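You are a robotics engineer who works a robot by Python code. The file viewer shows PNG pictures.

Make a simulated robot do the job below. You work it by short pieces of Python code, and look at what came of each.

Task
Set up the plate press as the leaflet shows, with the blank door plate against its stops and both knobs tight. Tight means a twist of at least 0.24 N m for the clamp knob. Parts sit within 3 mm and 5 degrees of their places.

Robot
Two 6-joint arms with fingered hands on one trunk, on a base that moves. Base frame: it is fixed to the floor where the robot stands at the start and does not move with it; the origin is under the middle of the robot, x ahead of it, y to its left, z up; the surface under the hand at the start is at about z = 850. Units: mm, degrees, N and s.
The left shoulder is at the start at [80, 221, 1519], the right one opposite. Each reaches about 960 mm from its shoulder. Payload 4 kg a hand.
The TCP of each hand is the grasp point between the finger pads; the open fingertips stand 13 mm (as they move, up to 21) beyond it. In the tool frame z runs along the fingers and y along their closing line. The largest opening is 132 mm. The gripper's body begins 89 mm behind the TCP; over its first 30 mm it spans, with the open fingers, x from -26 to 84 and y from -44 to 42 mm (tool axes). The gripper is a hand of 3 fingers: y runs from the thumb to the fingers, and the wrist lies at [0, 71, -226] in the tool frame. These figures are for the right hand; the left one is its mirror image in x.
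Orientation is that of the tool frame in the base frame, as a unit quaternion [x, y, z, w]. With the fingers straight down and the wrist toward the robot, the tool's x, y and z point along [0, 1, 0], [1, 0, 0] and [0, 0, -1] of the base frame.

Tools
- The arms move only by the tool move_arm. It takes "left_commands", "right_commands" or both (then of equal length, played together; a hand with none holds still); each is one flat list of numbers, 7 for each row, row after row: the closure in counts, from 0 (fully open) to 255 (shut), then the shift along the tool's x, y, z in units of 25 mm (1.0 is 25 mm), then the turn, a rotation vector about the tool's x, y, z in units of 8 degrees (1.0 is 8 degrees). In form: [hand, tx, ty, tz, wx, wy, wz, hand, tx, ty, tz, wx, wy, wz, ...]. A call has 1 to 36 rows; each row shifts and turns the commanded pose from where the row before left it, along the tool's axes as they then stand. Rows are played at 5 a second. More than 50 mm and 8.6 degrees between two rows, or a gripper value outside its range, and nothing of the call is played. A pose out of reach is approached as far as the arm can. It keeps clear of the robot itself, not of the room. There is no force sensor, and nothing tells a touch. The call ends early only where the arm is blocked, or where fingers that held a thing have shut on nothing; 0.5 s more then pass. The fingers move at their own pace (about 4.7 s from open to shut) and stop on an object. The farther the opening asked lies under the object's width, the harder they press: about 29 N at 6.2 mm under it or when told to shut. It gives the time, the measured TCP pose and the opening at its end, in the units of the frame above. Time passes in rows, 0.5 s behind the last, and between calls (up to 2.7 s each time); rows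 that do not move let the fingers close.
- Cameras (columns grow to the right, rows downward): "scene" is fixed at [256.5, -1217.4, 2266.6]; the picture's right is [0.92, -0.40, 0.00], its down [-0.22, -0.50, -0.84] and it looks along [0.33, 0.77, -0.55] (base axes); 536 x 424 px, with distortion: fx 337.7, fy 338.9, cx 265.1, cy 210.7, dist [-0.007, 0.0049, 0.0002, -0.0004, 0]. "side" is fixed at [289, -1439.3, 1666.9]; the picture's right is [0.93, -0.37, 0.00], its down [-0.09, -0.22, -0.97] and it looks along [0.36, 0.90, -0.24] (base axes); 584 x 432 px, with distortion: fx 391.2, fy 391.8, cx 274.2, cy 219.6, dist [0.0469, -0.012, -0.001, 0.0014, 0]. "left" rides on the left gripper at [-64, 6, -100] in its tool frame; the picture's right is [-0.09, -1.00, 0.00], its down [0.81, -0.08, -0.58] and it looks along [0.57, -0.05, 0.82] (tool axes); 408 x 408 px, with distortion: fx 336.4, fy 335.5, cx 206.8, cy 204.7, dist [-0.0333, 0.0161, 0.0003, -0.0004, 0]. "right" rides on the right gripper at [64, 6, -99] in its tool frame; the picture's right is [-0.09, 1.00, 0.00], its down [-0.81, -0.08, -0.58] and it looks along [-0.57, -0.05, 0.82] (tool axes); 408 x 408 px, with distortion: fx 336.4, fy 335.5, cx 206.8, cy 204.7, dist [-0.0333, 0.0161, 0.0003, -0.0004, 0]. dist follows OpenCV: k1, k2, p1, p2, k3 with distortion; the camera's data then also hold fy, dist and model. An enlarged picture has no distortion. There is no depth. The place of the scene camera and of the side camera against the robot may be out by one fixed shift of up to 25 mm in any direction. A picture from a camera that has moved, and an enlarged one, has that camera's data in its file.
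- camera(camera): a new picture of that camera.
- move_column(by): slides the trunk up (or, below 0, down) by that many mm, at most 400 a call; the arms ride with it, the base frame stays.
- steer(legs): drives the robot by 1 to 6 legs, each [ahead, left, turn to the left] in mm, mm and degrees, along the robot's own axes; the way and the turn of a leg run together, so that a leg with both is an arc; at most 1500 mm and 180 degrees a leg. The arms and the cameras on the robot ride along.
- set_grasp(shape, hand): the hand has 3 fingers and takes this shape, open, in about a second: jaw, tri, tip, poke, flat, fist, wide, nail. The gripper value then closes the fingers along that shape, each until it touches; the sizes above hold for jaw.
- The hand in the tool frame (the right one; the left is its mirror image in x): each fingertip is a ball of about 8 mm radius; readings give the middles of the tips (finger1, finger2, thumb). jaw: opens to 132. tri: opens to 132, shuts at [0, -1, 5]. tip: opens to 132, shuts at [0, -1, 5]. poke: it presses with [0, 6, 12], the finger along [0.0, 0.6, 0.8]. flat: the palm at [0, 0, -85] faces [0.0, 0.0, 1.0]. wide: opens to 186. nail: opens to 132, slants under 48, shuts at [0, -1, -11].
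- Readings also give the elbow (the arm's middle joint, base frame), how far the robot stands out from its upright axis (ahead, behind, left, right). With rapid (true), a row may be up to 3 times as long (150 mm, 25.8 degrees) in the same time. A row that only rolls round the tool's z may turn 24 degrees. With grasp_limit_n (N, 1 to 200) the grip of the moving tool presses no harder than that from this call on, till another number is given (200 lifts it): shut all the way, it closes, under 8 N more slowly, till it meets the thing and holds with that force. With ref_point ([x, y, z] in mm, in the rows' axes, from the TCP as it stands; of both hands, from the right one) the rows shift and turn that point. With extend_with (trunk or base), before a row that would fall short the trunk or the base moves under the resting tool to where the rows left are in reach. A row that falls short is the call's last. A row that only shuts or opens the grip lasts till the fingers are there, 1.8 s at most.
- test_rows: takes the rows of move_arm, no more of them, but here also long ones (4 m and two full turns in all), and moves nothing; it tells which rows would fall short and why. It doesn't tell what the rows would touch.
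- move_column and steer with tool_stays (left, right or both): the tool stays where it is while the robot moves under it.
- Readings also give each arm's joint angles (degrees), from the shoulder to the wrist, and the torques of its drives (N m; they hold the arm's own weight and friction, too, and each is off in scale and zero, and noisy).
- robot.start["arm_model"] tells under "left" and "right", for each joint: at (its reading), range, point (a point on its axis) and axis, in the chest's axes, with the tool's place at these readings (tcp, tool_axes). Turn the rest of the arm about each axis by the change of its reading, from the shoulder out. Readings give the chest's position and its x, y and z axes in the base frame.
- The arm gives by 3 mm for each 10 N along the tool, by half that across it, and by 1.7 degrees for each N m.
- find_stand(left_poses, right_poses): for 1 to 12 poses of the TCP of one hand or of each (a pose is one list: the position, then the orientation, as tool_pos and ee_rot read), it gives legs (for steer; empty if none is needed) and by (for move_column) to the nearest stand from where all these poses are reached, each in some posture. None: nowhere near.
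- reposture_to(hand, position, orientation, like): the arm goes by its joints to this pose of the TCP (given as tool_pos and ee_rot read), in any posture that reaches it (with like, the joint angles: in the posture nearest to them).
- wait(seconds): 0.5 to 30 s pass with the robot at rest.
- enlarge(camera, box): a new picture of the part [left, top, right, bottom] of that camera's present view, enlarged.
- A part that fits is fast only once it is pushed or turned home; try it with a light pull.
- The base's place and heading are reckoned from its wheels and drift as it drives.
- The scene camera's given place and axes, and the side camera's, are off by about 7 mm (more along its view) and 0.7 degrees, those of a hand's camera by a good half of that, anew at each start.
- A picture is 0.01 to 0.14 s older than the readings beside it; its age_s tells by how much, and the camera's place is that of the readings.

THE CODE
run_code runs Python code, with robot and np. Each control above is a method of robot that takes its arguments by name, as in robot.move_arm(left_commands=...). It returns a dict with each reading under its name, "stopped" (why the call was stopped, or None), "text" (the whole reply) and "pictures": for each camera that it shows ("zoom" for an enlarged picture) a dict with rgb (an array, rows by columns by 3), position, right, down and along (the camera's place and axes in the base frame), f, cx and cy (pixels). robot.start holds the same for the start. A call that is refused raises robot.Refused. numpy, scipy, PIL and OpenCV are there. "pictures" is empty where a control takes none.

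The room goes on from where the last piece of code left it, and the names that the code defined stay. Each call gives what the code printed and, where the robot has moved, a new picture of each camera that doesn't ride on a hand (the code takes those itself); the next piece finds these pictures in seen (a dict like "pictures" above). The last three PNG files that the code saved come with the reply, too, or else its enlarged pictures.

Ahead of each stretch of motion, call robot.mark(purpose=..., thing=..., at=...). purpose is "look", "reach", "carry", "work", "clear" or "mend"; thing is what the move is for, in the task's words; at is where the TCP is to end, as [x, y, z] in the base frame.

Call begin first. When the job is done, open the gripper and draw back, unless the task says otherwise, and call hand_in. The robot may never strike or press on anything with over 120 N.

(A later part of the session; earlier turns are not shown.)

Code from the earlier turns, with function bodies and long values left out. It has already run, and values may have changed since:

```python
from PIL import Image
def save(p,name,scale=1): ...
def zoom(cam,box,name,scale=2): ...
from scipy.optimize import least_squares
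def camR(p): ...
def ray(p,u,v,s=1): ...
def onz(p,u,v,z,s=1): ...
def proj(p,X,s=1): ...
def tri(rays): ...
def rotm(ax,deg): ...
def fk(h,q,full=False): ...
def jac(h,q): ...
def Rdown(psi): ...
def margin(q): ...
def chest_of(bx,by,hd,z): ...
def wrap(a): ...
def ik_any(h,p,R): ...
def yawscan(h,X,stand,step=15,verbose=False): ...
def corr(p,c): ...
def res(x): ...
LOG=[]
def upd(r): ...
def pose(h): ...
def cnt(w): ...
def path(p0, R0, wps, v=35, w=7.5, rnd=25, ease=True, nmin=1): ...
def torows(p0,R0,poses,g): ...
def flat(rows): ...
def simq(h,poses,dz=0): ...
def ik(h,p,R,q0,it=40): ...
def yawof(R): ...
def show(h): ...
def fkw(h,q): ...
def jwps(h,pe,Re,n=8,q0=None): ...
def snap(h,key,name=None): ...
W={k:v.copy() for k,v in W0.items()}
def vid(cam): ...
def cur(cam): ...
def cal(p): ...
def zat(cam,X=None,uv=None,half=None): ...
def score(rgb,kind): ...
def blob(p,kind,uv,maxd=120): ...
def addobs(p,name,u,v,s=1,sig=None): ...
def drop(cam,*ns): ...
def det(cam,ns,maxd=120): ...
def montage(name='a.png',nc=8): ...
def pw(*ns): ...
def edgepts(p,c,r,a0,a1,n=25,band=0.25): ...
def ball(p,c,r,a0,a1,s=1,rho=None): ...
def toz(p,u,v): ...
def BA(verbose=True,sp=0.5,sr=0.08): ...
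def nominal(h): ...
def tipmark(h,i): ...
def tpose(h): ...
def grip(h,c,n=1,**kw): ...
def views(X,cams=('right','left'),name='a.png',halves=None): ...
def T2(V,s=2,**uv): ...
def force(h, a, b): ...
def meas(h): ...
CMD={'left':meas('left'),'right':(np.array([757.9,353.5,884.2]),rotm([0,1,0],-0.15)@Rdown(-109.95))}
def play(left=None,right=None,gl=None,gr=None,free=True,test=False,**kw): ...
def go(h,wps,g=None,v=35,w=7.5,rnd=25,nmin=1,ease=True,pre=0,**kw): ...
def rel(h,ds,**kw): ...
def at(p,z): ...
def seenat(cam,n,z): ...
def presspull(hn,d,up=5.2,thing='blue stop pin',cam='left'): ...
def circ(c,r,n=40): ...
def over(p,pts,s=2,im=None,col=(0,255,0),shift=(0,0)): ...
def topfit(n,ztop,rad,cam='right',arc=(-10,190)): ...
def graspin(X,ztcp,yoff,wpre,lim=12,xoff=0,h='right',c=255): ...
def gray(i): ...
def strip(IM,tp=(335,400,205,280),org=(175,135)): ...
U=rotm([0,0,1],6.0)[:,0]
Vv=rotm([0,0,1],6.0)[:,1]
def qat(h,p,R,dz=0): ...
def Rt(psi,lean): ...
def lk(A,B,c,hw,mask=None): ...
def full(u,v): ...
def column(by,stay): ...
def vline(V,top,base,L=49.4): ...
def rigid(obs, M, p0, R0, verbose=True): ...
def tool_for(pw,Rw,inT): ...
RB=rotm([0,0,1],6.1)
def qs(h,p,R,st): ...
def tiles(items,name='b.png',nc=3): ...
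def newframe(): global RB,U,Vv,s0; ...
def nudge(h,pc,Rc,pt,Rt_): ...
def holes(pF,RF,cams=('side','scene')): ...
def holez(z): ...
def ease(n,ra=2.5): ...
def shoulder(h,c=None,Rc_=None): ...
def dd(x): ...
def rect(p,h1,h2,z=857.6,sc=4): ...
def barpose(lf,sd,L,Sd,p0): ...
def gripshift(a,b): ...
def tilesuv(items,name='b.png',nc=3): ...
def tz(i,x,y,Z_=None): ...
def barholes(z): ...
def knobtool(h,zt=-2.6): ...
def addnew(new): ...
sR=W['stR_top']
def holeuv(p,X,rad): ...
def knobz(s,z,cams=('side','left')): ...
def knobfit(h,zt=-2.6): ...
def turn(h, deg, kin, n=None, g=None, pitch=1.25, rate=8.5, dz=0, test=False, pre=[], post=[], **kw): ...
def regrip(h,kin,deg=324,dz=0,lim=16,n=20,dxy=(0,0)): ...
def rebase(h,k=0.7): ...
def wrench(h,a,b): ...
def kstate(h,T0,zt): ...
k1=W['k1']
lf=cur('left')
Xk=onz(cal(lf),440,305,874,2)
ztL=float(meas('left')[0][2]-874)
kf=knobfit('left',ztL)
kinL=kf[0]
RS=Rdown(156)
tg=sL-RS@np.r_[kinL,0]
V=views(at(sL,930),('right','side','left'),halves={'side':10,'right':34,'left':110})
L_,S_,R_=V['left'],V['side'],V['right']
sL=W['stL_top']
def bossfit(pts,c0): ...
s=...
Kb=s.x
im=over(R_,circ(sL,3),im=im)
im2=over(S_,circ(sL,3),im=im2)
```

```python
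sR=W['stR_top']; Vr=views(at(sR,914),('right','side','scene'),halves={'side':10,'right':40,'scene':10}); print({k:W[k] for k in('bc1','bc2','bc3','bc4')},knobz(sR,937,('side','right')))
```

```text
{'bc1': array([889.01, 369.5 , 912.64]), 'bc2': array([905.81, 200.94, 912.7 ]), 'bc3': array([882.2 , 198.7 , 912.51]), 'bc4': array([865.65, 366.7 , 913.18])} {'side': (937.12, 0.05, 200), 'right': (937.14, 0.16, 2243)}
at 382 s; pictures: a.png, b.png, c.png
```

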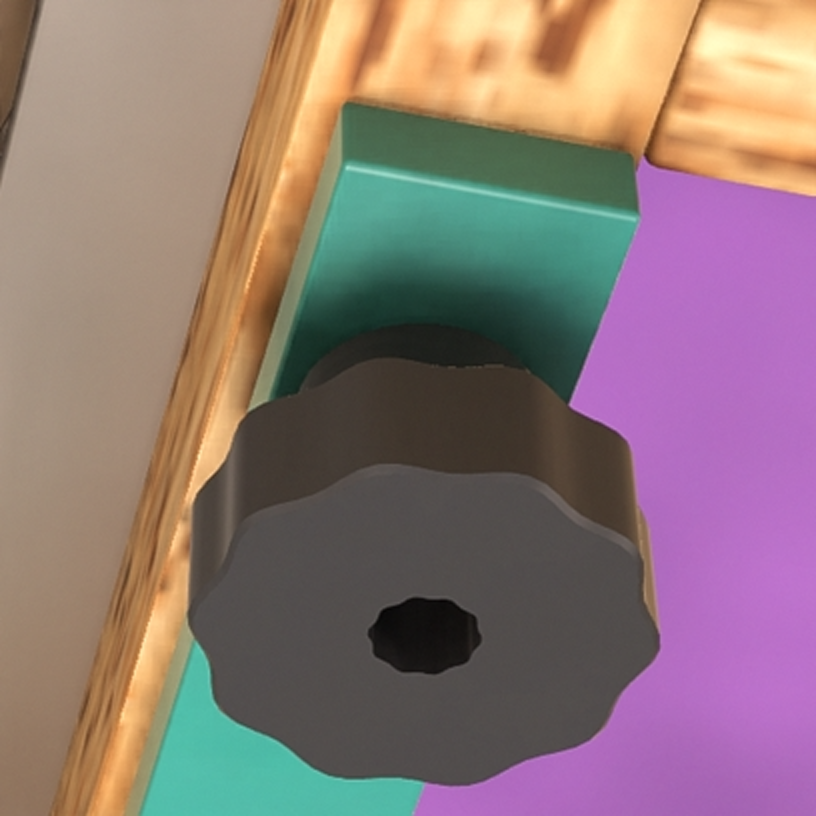

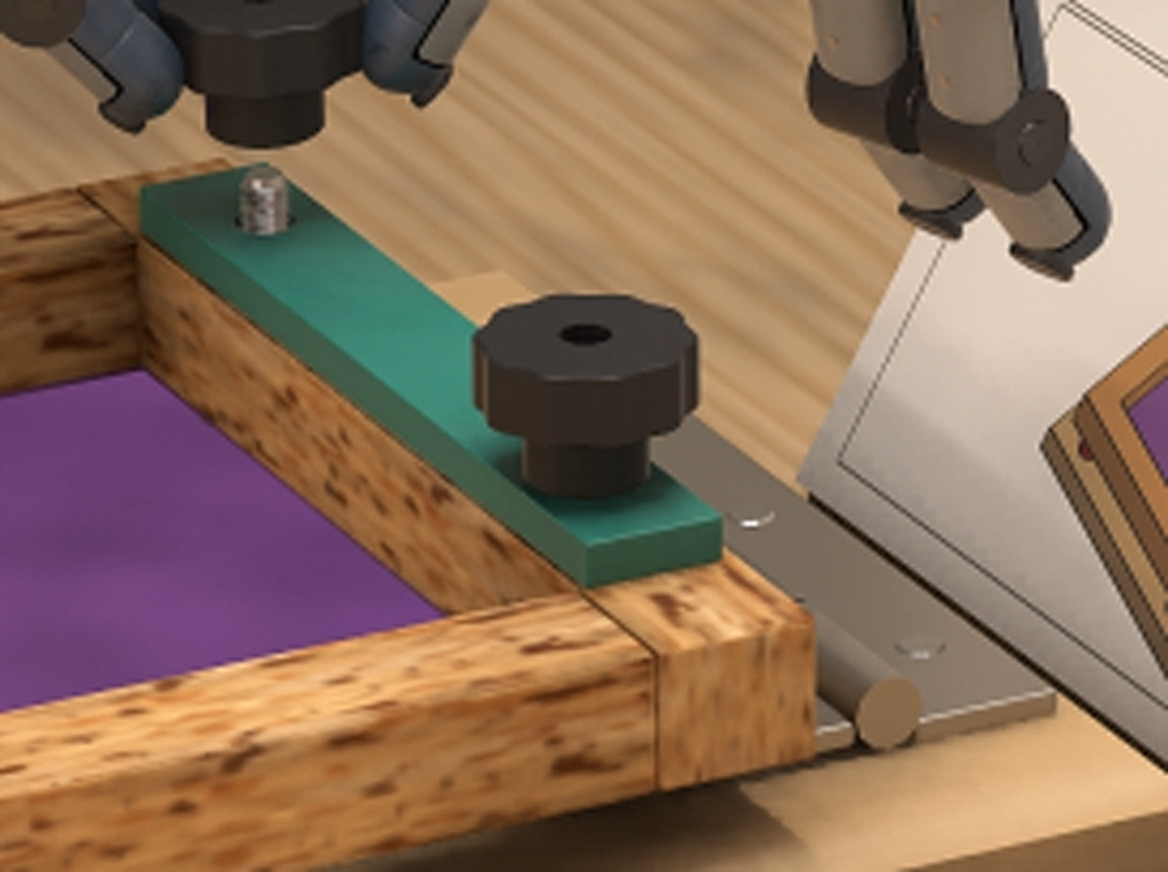

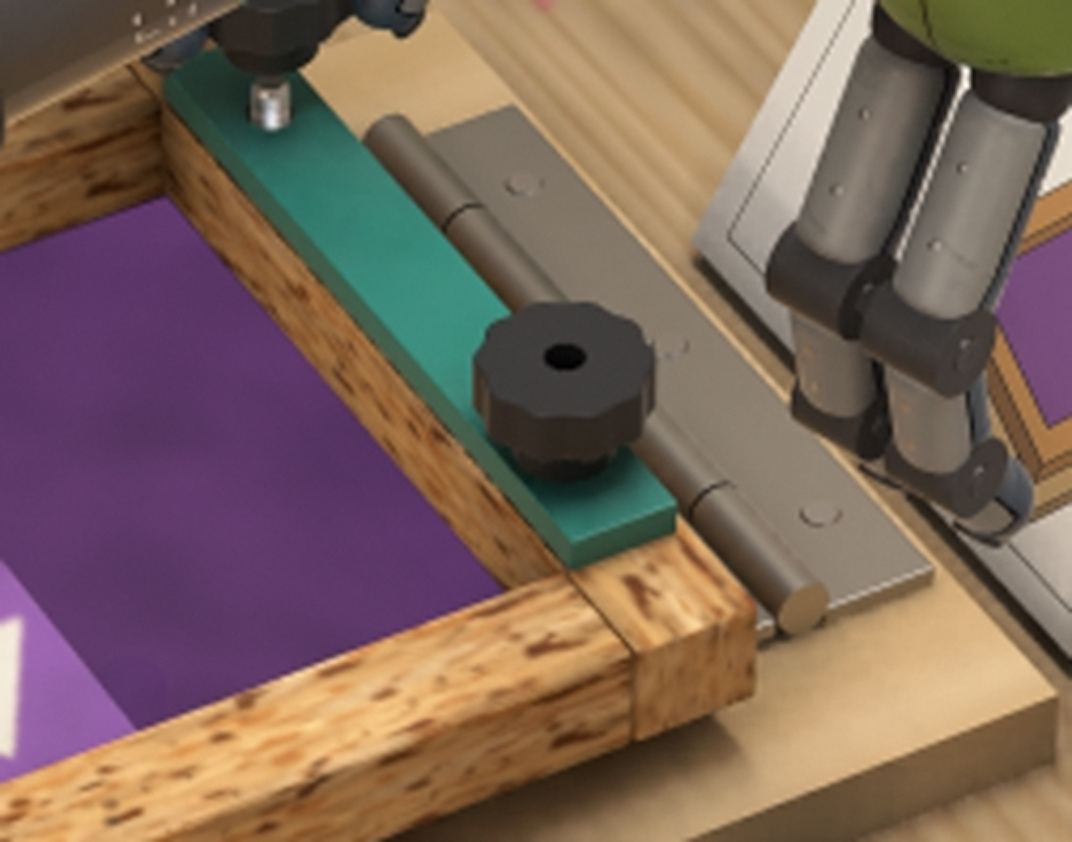

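```python
print(meas('left'), CMD['left'], kinL, ztL, sL, sR, U, Vv)
```

```text
(array([881.07, 343.32, 948.28]), array([[-0.41, -0.91, -0.  ],
       [-0.91,  0.41,  0.01],
       [-0.01,  0.  , -1.  ]])) (array([880.9 , 342.7 , 947.57]), array([[-0.41, -0.91, -0.  ],
       [-0.91,  0.41,  0.  ],
       [-0.  ,  0.  , -1.  ]])) [0.47 1.41] -5.459463393780197 [879.4  342.7  922.06] [891.79 222.88 921.98] [0.99 0.1  0.  ] [-0.1   0.99  0.  ]
at 382 s; pictures: none, as the robot has not moved
```

```python
o=views(at(sL,932),('right','side','left'),halves={'right':45,'side':14,'left':70})
print(tpose('left'))
tp,R=tpose('left'); print(tp+R@[*kinL,ztL]-sL)
print(knobfit('left',ztL))
```

```text
(array([881.06, 343.66, 947.89]), array([[-0.41, -0.91, -0.  ],
       [-0.91,  0.41,  0.01],
       [-0.01,  0.  , -1.  ]]))
[ 0.18  1.07 31.29]
(array([0.38, 1.39]), -2.6, 4.17, 0.14)
at 382 s; pictures: a.png, b.png, c.png
```

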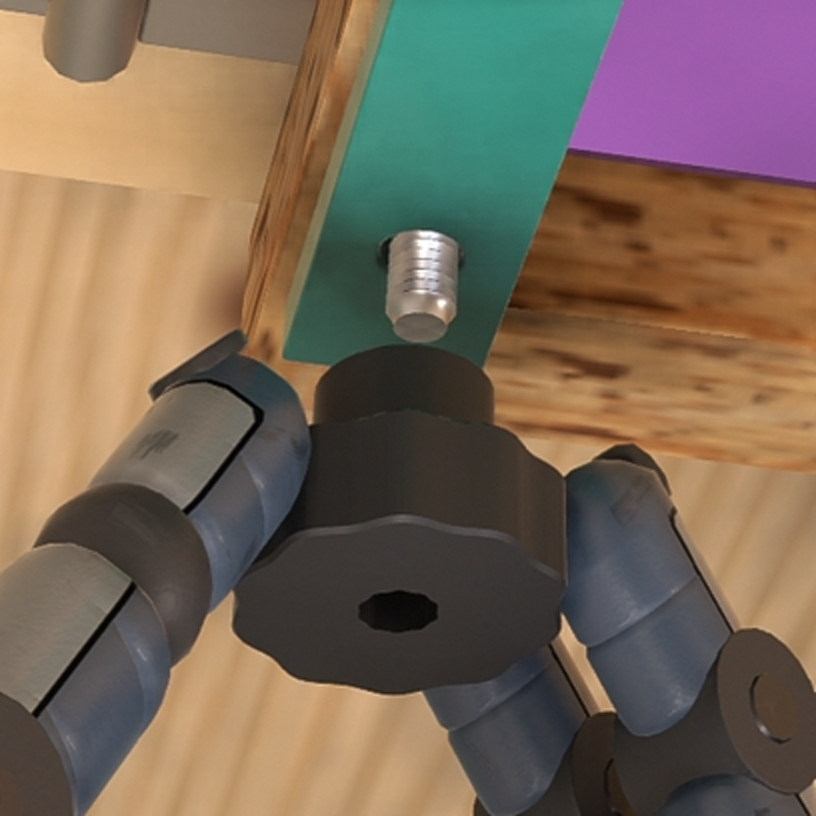

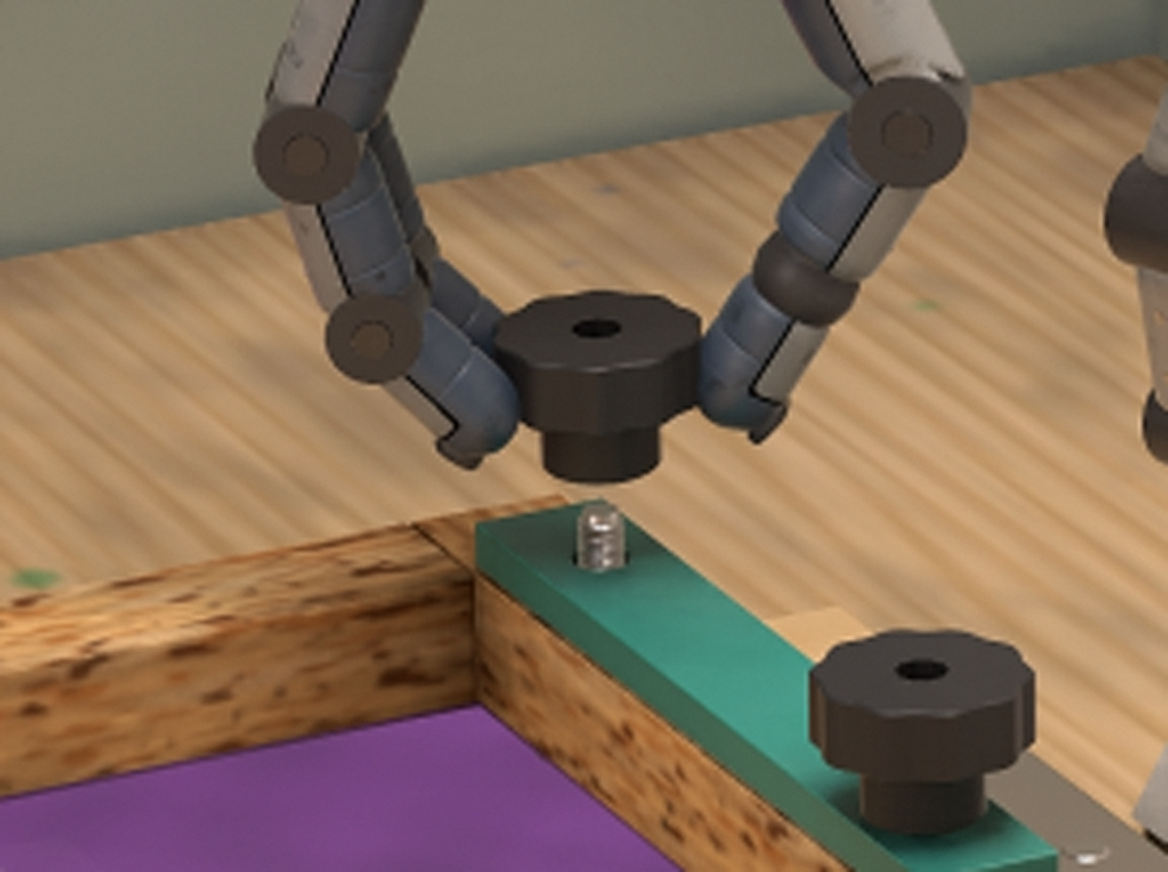

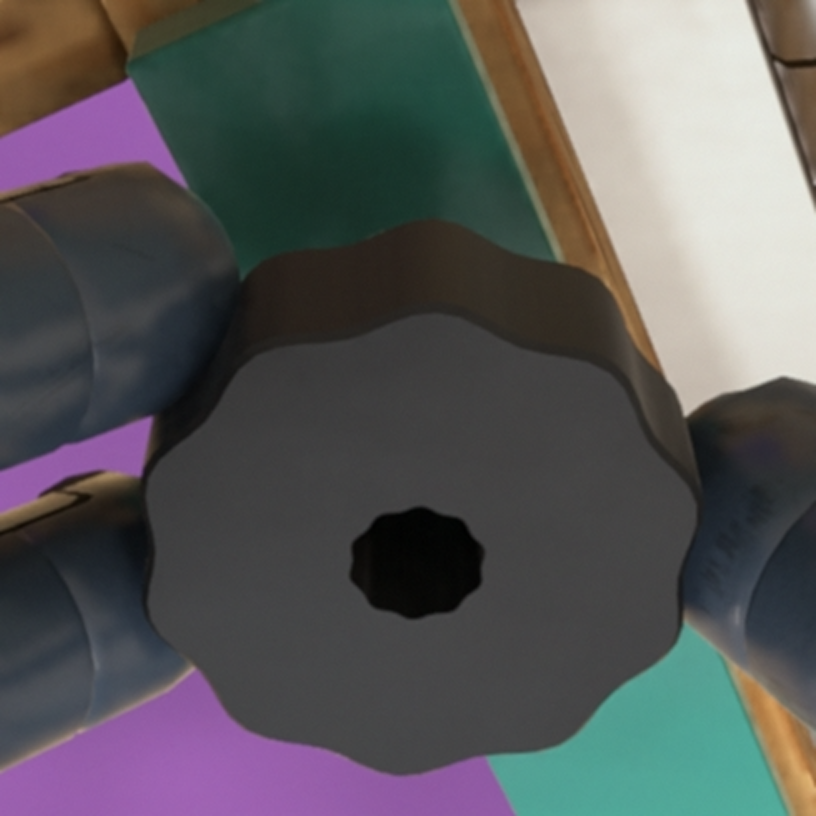

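```python
d=-0.9*U-1.35*Vv
robot.mark(purpose='carry',thing='clamp knob',at=(meas('left')[0]+d+[0,0,-12]).tolist())
L0=LOG[-1]
rel('left',[d+[0,0,-4],d+[0,0,-12]],v=3,rnd=2,free=False)
tp,R=tpose('left'); print(tp+R@[*kinL,ztL]-sL)
print(knobfit('left',ztL)); print(knobz(sL,942,('side','right'))); print(wrench('left',L0,LOG[-1]))
o=views(at(sL,928),('right','side'),halves={'right':45,'side':14,'left':70})
```

```text
left t 383.1 p [880.1 342.  938. ] yaw 155.9 lean [-0.09, 0.35] w 29.9 tips [[-12.2, 22.8, 5.2], [12.1, 20.7, 5.1], [-0.3, -23.0, 3.0]] 
   q [-18.1, 7.8, 0.0, 79.4, 9.6, -48.2, 164.6] tq [-1.76, 9.43, -0.4, 7.02, 0.33, 0.91, 0.14] chest [340.0, 236.3, 1586.0]
   meas [879.64 341.49 937.25] off [-0.5   0.22  1.68] [0.21, 0.06, -0.06]
[-1.49 -1.37 20.25]
(array([0.2 , 1.21]), -3.0, 4.2, 0.14)
{'side': (942.1, -0.17, 175), 'right': (942.02, 0.12, 1087)}
(array([-0.28,  1.14,  1.33]), 0.04, 0.11)
at 383 s; pictures: scene, side, a.png, b.png
```

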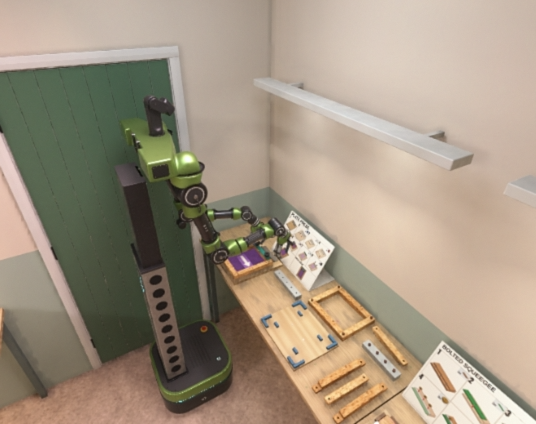

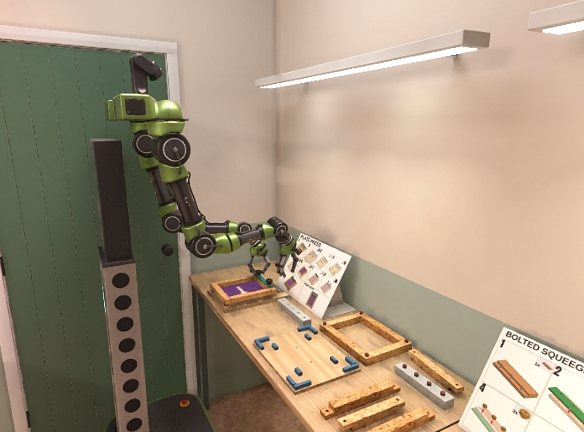

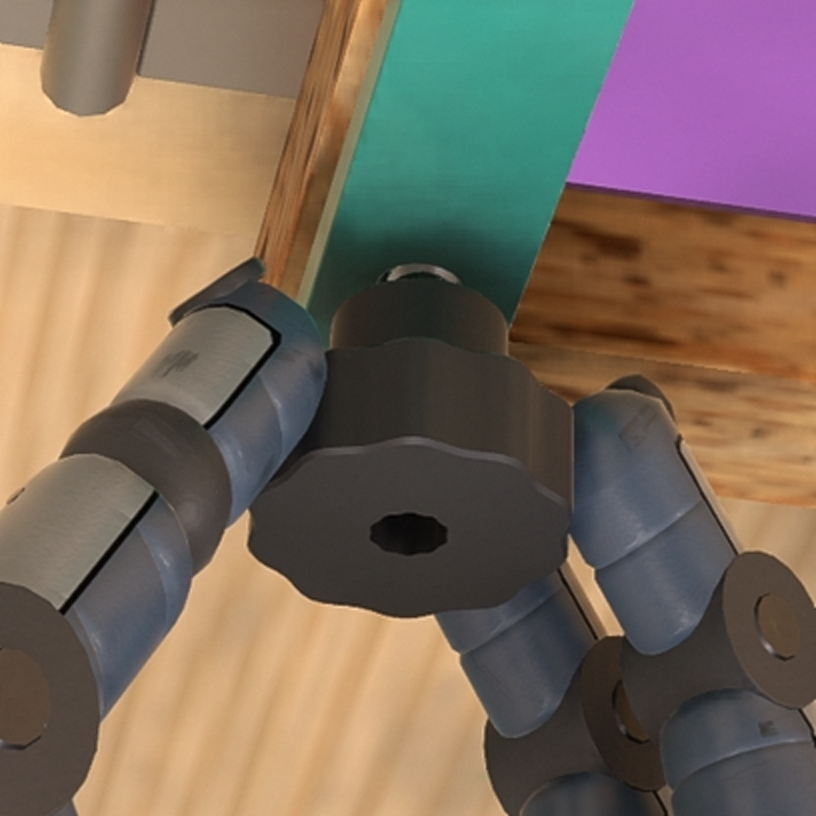

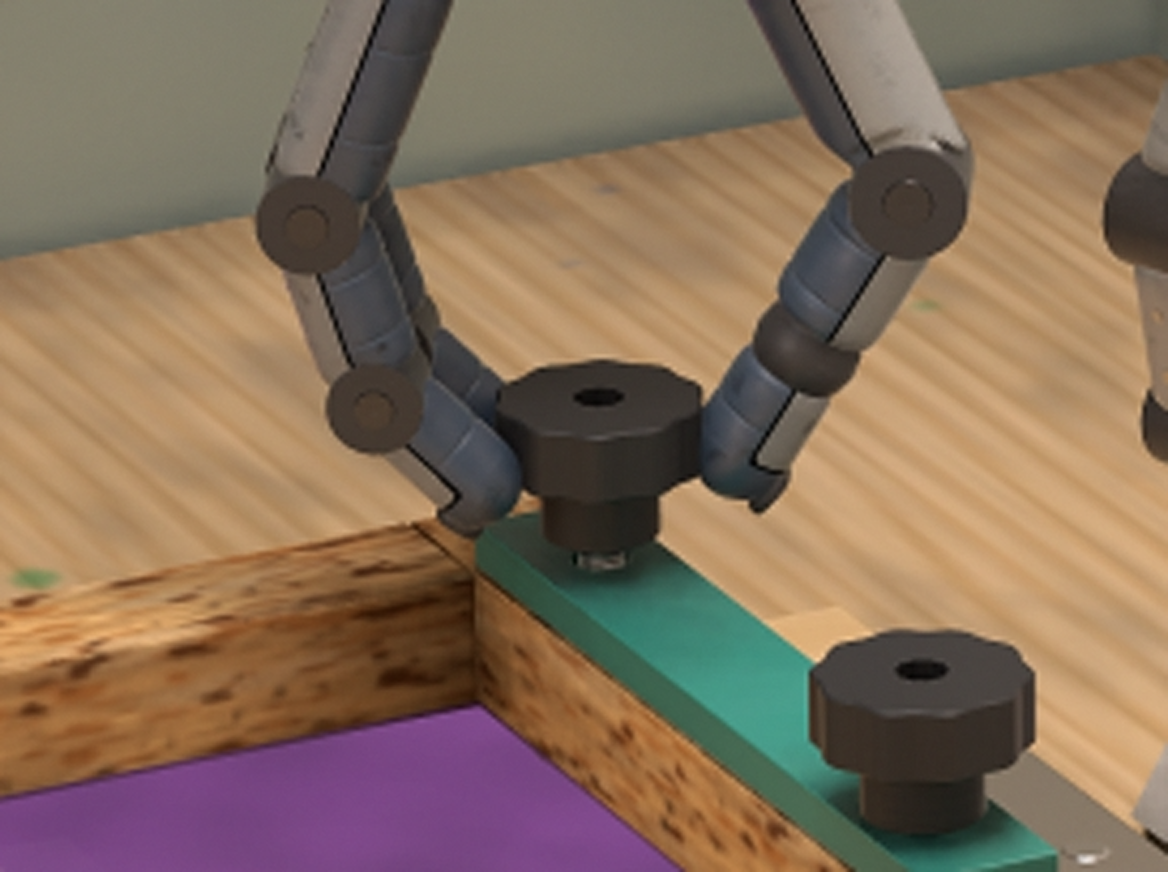

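```python
kinL=np.array([0.25,1.25])
robot.mark(purpose='work',thing='clamp knob',at=(meas('left')[0]+[0,0,-1.1]).tolist())
L1=LOG[-1]
turn('left',324,kinL,n=34,rapid=True,dz=-0.5)
tp,R=tpose('left'); print(tp+R@[*kinL,ztL]-sL)
print(knobfit('left',ztL)); print(knobz(sL,941,('side','right'))); print(wrench('left',L1,LOG[-1]))
o=views(at(sL,928),('right','side'),halves={'right':45,'side':14,'left':70})
```

```text
left t 390.4 p [878.6 343.1 935.7] yaw -168.2 lean [0.16, 0.02] w 29.9 tips [[-11.2, 21.1, 3.8], [11.9, 20.2, 5.5], [-0.3, -23.0, 3.0]] 
   q [-23.6, 8.9, 0.0, 77.5, -23.8, -52.8, -141.3] tq [-0.29, 7.77, 0.2, 5.54, -0.01, 0.92, 0.09] chest [339.4, 234.9, 1585.4]
   meas [879.28 342.36 934.93] off [-0.79  0.3   0.99] [-0.04, -0.22, -0.2]
[-0.93 -1.25 17.92]
(array([0.58, 0.48]), -5.2, 4.22, 0.14)
{'side': (940.91, -0.39, 166), 'right': (940.78, -0.02, 1099)}
(array([-2.58, -1.78,  5.44]), -0.08, 0.1)
at 390 s; pictures: scene, side, a.png, b.png
```

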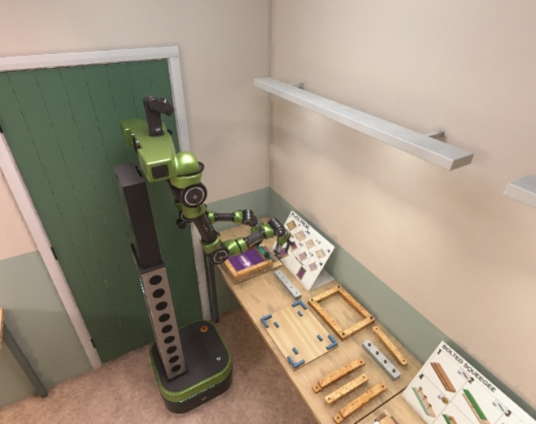

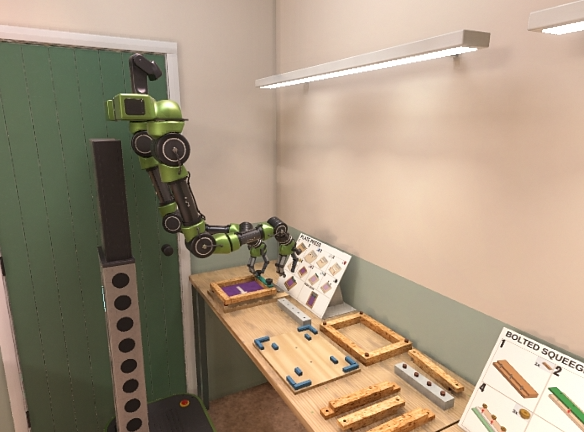

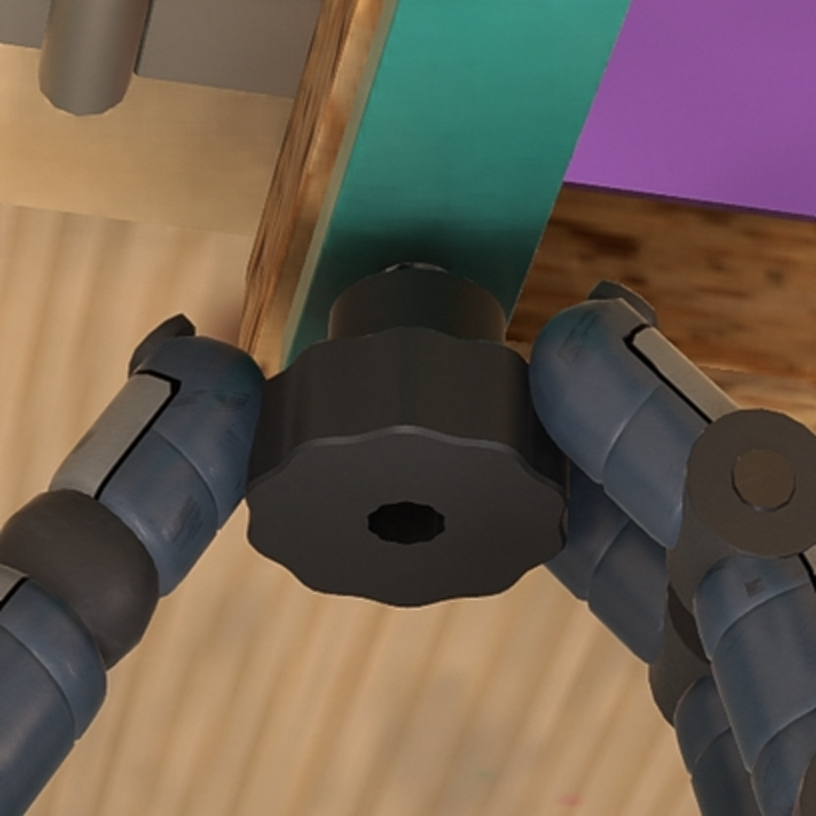

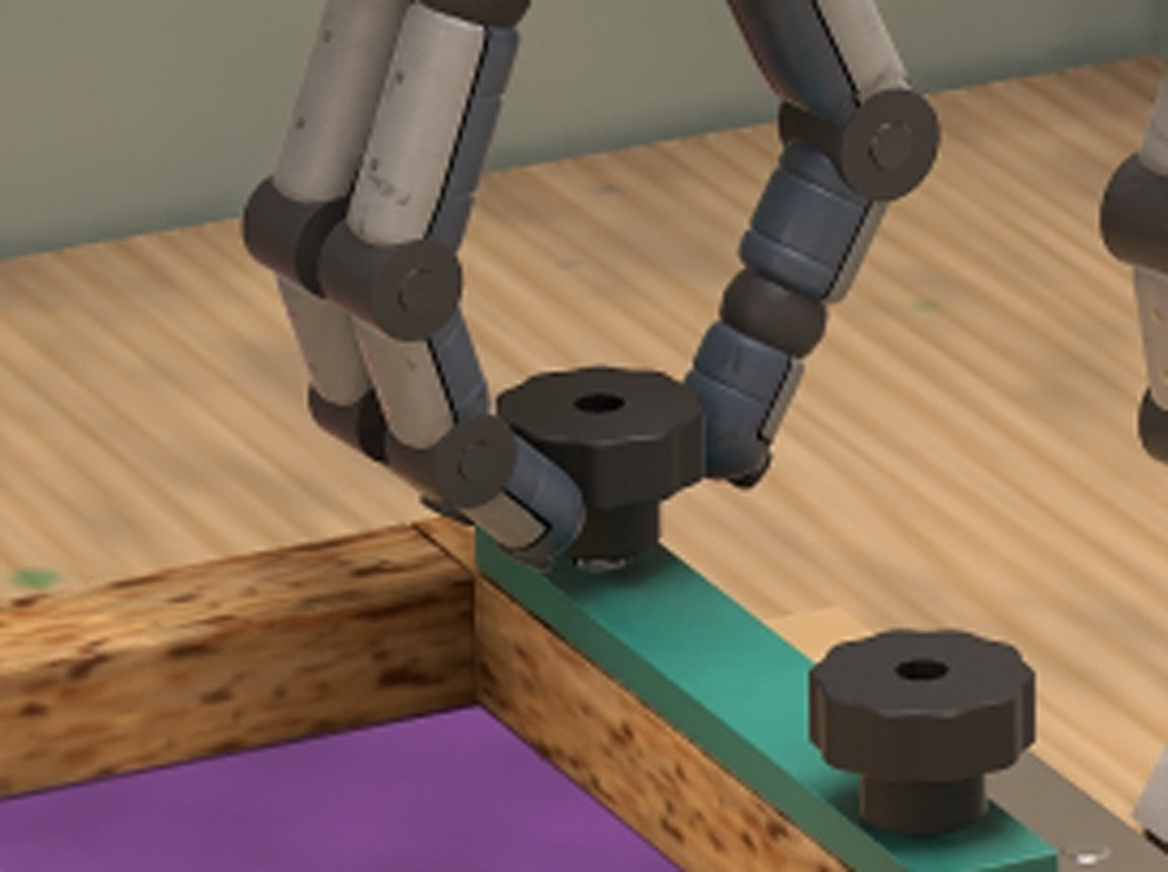

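```python
kinL=np.array([0.3,0.9])
robot.mark(purpose='work',thing='clamp knob',at=[879.5,342.5,937.0])
regrip('left',kinL,deg=324,dz=2.7,lim=16)
tp,R=tpose('left'); kz=knobz(sL,941,('side','right')); print(kz); ztL=tp[2]-kz['right'][0]; print('zt',ztL, tp+R@[*kinL,ztL]-sL)
print(knobfit('left',ztL));  print(wrench('left',L0,LOG[-1]))
o=views(at(sL,928),('right','left'),halves={'right':45,'side':14,'left':80})
```

```text
left t 396.6 p [880.5 342.1 936. ] yaw 155.8 lean [-0.1, -0.06] w 29.1 tips [[-11.7, 23.5, 5.4], [11.9, 21.6, 4.3], [0.2, -21.6, 4.2]] 
   q [-18.0, 7.9, 0.0, 79.1, 10.2, -48.0, 164.1] tq [-0.44, 9.06, -0.52, 8.4, 0.08, 0.85, 0.02] chest [341.4, 233.7, 1585.2]
   meas [879.94 340.92 935.73] off [-0.25 -0.56 -0.92] [-0.13, 0.12, -0.21]
{'side': (940.96, -0.15, 172), 'right': (940.85, 0.12, 1075)}
zt -5.268177854540568 [-0.68 -2.32 18.79]
(array([0.21, 2.05]), -5.3, 4.21, 0.14)
(array([ 0.86, -0.7 , -2.17]), 0.03, 0.11)
at 397 s; pictures: scene, side, a.png, b.png
```

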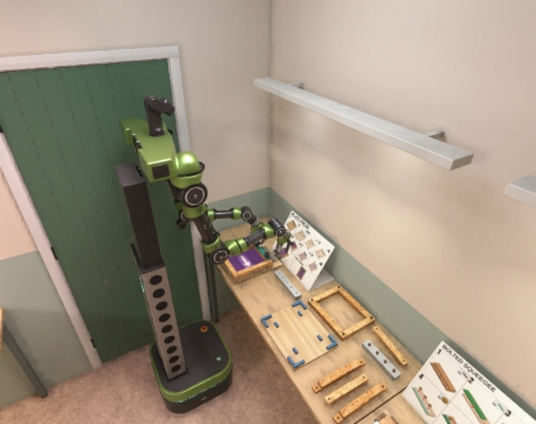

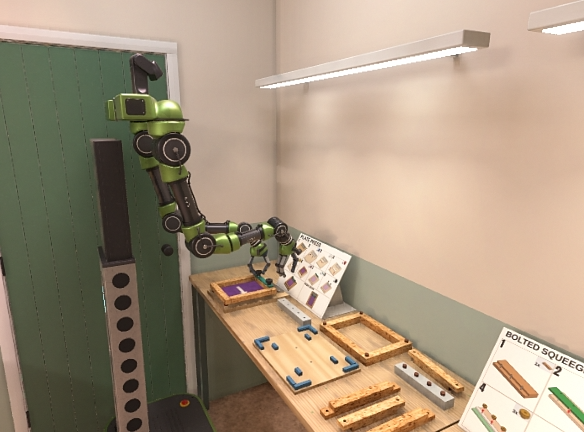

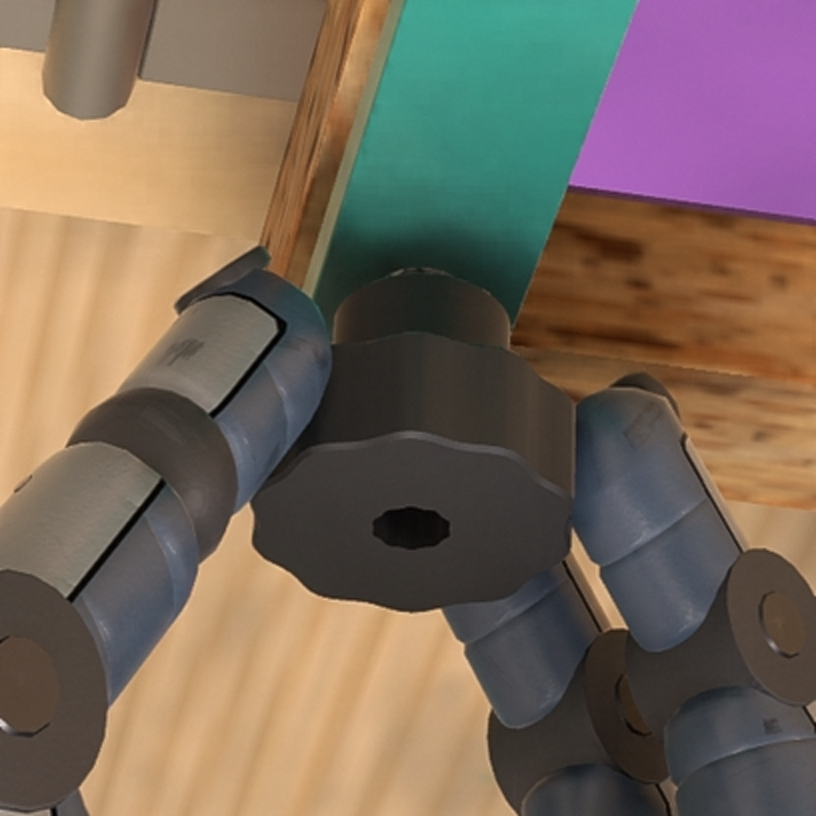

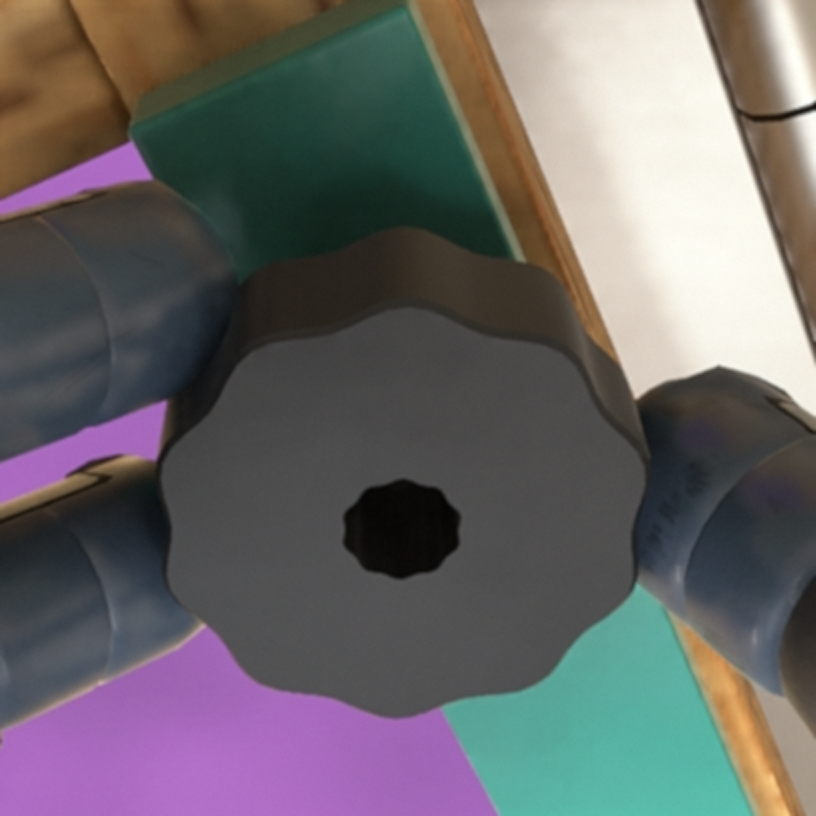

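```python
kinL=np.array([0.25,1.6])
robot.mark(purpose='work',thing='clamp knob',at=[879.5,342.5,935.0])
turn('left',324,kinL,n=34,rapid=True,dz=-0.3)
tp,R=tpose('left'); kz=knobz(sL,940,('side','right')); print(kz); ztL=tp[2]-kz['right'][0]; print('zt',ztL, tp+R@[*kinL,ztL]-sL)
kf=knobfit('left',ztL); print(kf);  print(wrench('left',L0,LOG[-1]))
assert np.linalg.norm(kf[0]-kinL)<2.5 and 939.3<kz['right'][0]<940.2
regrip('left',kinL,deg=324,dz=1.5,lim=16)
tp,R=tpose('left'); kz=knobz(sL,940,('side','right')); print(kz); ztL=tp[2]-kz['right'][0]; print('zt',ztL, tp+R@[*kinL,ztL]-sL)
print(knobfit('left',ztL));  print(wrench('left',L0,LOG[-1]))
o=views(at(sL,928),('right','left'),halves={'right':45,'side':14,'left':80})
```

```text
left t 403.9 p [880.7 342.6 935.5] yaw -168.1 lean [-0.18, 0.14] w 27.8 tips [[-12.1, 22.5, 4.7], [11.7, 20.7, 4.5], [0.2, -21.6, 4.2]] 
   q [-23.7, 8.9, 0.0, 77.7, -24.1, -53.2, -141.1] tq [-0.25, 8.83, -0.33, 8.75, -0.23, 0.02, -0.1] chest [342.6, 234.1, 1585.7]
   meas [880.12 342.2  934.74] off [-0.03 -0.28 -0.48] [0.16, 0.09, -0.05]
{'side': (939.88, -0.32, 172), 'right': (940.59, 0.34, 1103)}
zt -6.25825141640405 [-1.09 -1.33 18.53]
(array([-0.74,  1.65]), -7.5, 4.16, 0.14)
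(array([ 4.57, -2.33, -5.54]), -0.15, 0.1)
Traceback (most recent call last):
  File "code184", line 6, in <module>
    assert np.linalg.norm(kf[0]-kinL)<2.5 and 939.3<kz['right'][0]<940.2
           ^^^^^^^^^^^^^^^^^^^^^^^^^^^^^^^^^^^^^^^^^^^^^^^^^^^^^^^^^^^^^
AssertionError
at 404 s; pictures: scene, side, 1149_zoom.png, 1150_zoom.png, 1151_zoom.png
```

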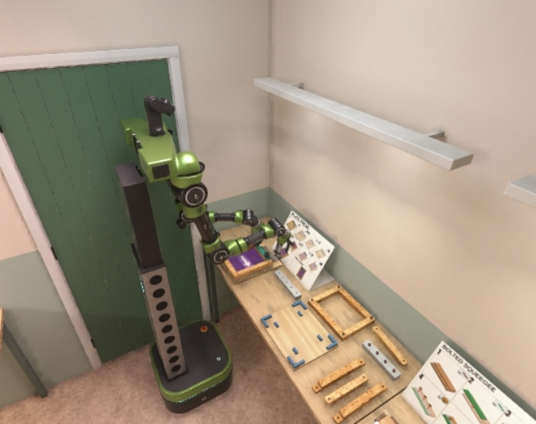

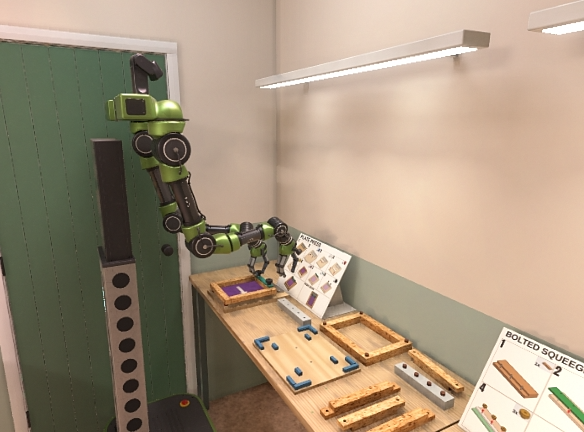

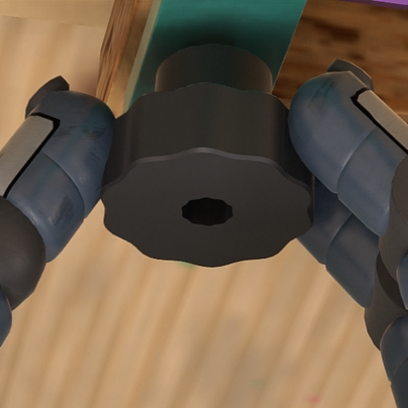

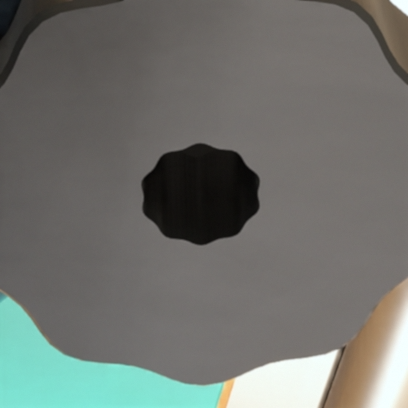

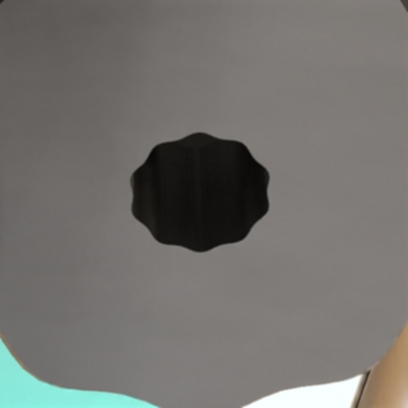

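```python
def stL(z):
    global ztL
    tp,R=tpose('left'); kz=knobz(sL,z,('side','right')); print(kz); ztL=tp[2]-kz['side'][0]; print('zt',round(ztL,2), tp+R@[*kinL,ztL]-sL)
    kf=knobfit('left',ztL); print(kf, wrench('left',L0,LOG[-1])); return kz['side'][0],kf
kinL=np.array([0.2,1.4])
regrip('left',kinL,deg=324,dz=1.0,lim=16)
z,kf=stL(940)
assert np.linalg.norm(kf[0]-kinL)<1.5 and -6<ztL<-2
kinL=0.5*(kinL+kf[0])
turn('left',324,kinL,n=34,rapid=True,dz=-0.6)
z,kf=stL(939)
o=views(at(sL,928),('right','left'),halves={'right':45,'side':14,'left':80})
```

```text
left t 410.2 p [880.7 341.4 936.2] yaw 155.9 lean [0.28, -0.23] w 28.6 tips [[-12.1, 22.5, 4.7], [11.7, 20.7, 4.5], [-0.1, -22.0, 3.2]] 
   q [-17.9, 7.4, 0.0, 79.7, 10.3, -47.7, 164.0] tq [-0.81, 9.56, -0.28, 8.41, 0.1, 0.63, 0.03] chest [341.3, 235.3, 1584.8]
   meas [880.07 341.84 936.04] off [-0.11  0.23 -0.18] [-0.33, -0.31, -0.1]
{'side': (939.89, -0.18, 175), 'right': (940.55, 0.41, 1081)}
zt -3.94 [-1.05 -0.22 17.82]
(array([0.31, 1.27]), -8.2, 4.18, 0.14) (array([ 2.24, -0.9 , -3.69]), 0.07, 0.11)
left t 417.4 p [880.7 343.5 936.5] yaw -167.5 lean [0.05, 0.25] w 28.1 tips [[-11.3, 20.9, 4.2], [11.7, 20.7, 4.5], [-0.3, -21.3, 3.8]] 
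   q [-23.8, 8.8, 0.0, 77.7, -24.5, -53.2, -140.4] tq [0.06, 9.14, -0.64, 7.69, -0.3, 0.77, -0.1] chest [340.9, 235.3, 1584.8]
   meas [879.22 343.   935.16] off [-0.88  0.55  0.67] [0.2, -0.15, 0.52]
{'side': (938.68, -0.23, 171), 'right': (939.41, 0.37, 1097)}
zt -4.24 [-2.22 -0.53 16.62]
(array([0.27, 0.96]), -10.2, 4.19, 0.14) (array([-0.33, -2.01,  0.35]), 0.01, 0.1)
at 417 s; pictures: scene, side, a.png, b.png
```

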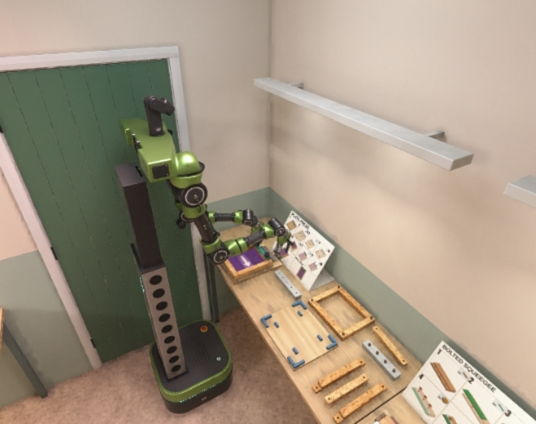

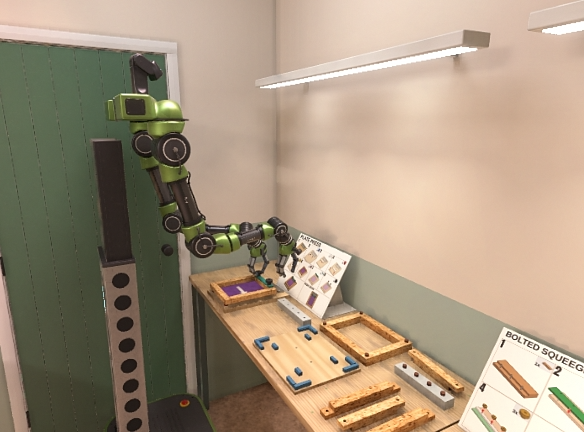

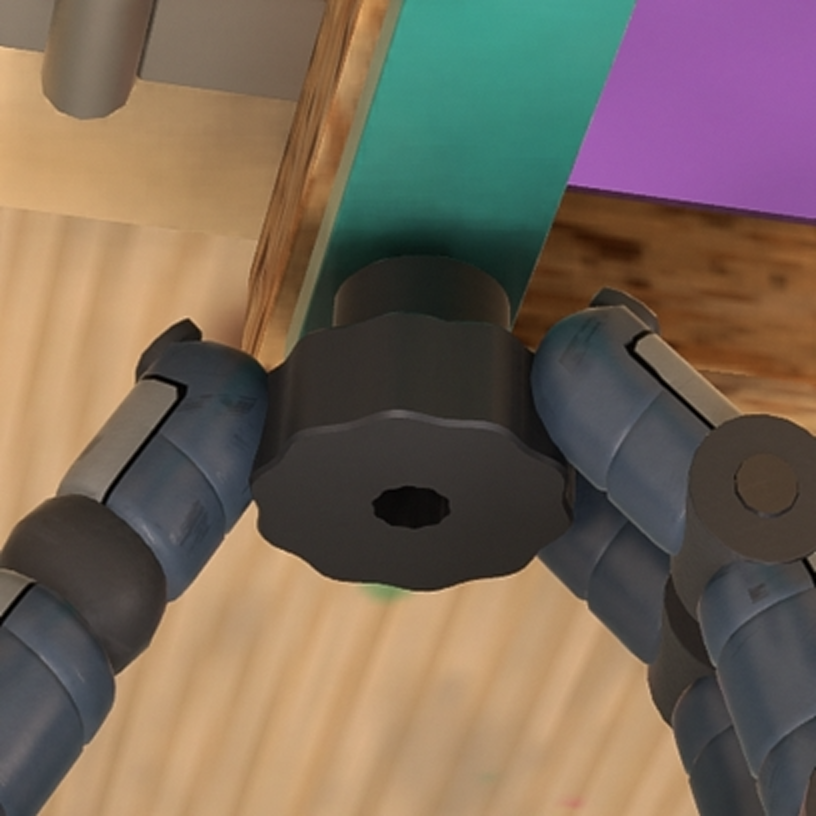

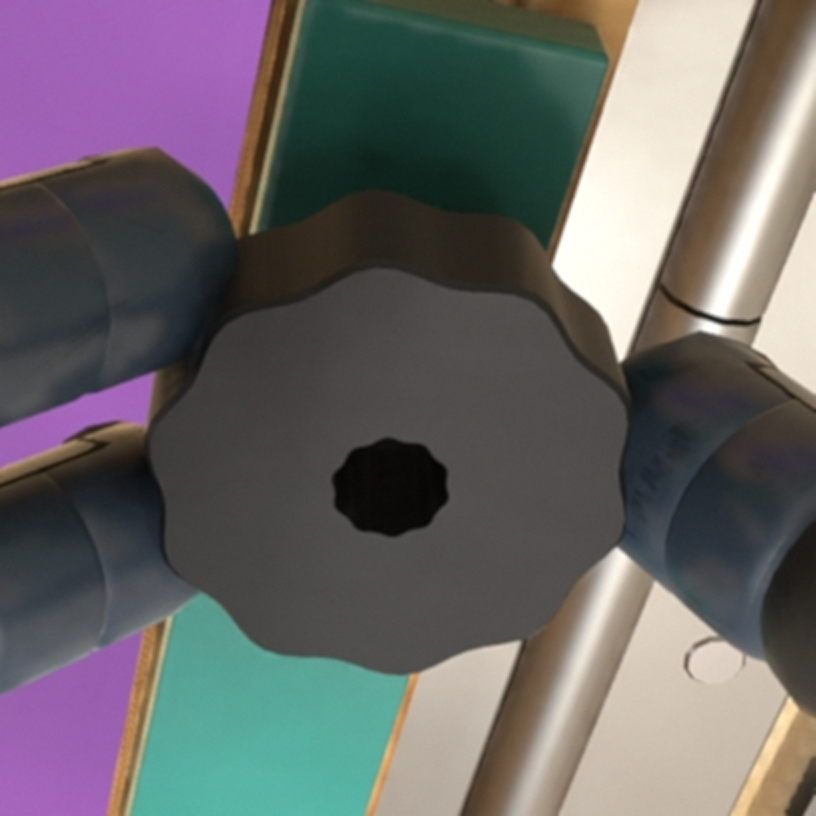

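```python
robot.mark(purpose='work',thing='clamp knob',at=[879.5,342.5,934.0])
kinL=np.array([0.25,1.2])
regrip('left',kinL,deg=328,dz=0.3,lim=16)
z,kf=stL(939)
assert np.linalg.norm(kf[0]-kinL)<1.5 and -6<ztL<-2
kinL=0.5*(kinL+kf[0])
turn('left',328,kinL,n=34,rapid=True,dz=-0.4)
z,kf=stL(938)
o=views(at(sL,922),('right','side','left'),halves={'right':45,'side':12,'left':80})
```

```text
left t 423.8 p [881.4 340.9 933.5] yaw 160.2 lean [0.26, -0.38] w 28.8 tips [[-12.0, 21.9, 4.7], [11.7, 20.7, 4.5], [-0.1, -22.0, 3.5]] 
   q [-18.6, 7.4, 0.0, 79.4, 6.1, -46.6, 170.8] tq [-0.7, 9.22, -0.6, 7.65, 0.1, 0.58, 0.01] chest [341.3, 235.3, 1584.8]
   meas [881.07 341.56 933.63] off [ 0.88 -0.21 -1.16] [-0.42, -0.32, 0.25]
{'side': (938.74, -0.13, 168), 'right': (939.46, 0.42, 1078)}
zt -5.03 [ 0.26 -0.6  16.67]
(array([-0.07,  1.57]), -6.6, 4.18, 0.14) (array([ 1.91, -0.74, -1.85]), 0.08, 0.11)
left t 431.1 p [879.9 343.4 934.6] yaw -167.8 lean [0.0, -0.0] w 28.5 tips [[-12.0, 21.9, 4.7], [11.7, 20.7, 4.5], [-0.1, -22.0, 3.5]] 
   q [-23.7, 8.8, 0.0, 77.5, -24.0, -52.8, -140.9] tq [-1.25, 9.69, -0.44, 8.7, -0.13, 0.59, -0.06] chest [341.6, 235.7, 1584.8]
   meas [879.78 343.03 933.27] off [-0.42  0.49  0.01] [-0.04, -0.08, 0.18]
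{'side': (937.59, -0.33, 173), 'right': (938.33, 0.29, 1096)}
zt -5.04 [-1.02 -0.27 15.53]
(array([-0.32,  1.32]), -8.3, 4.17, 0.14) (array([ 2.24, -1.11, -4.03]), 0.02, 0.1)
at 431 s; pictures: scene, side, a.png, b.png, c.png
```

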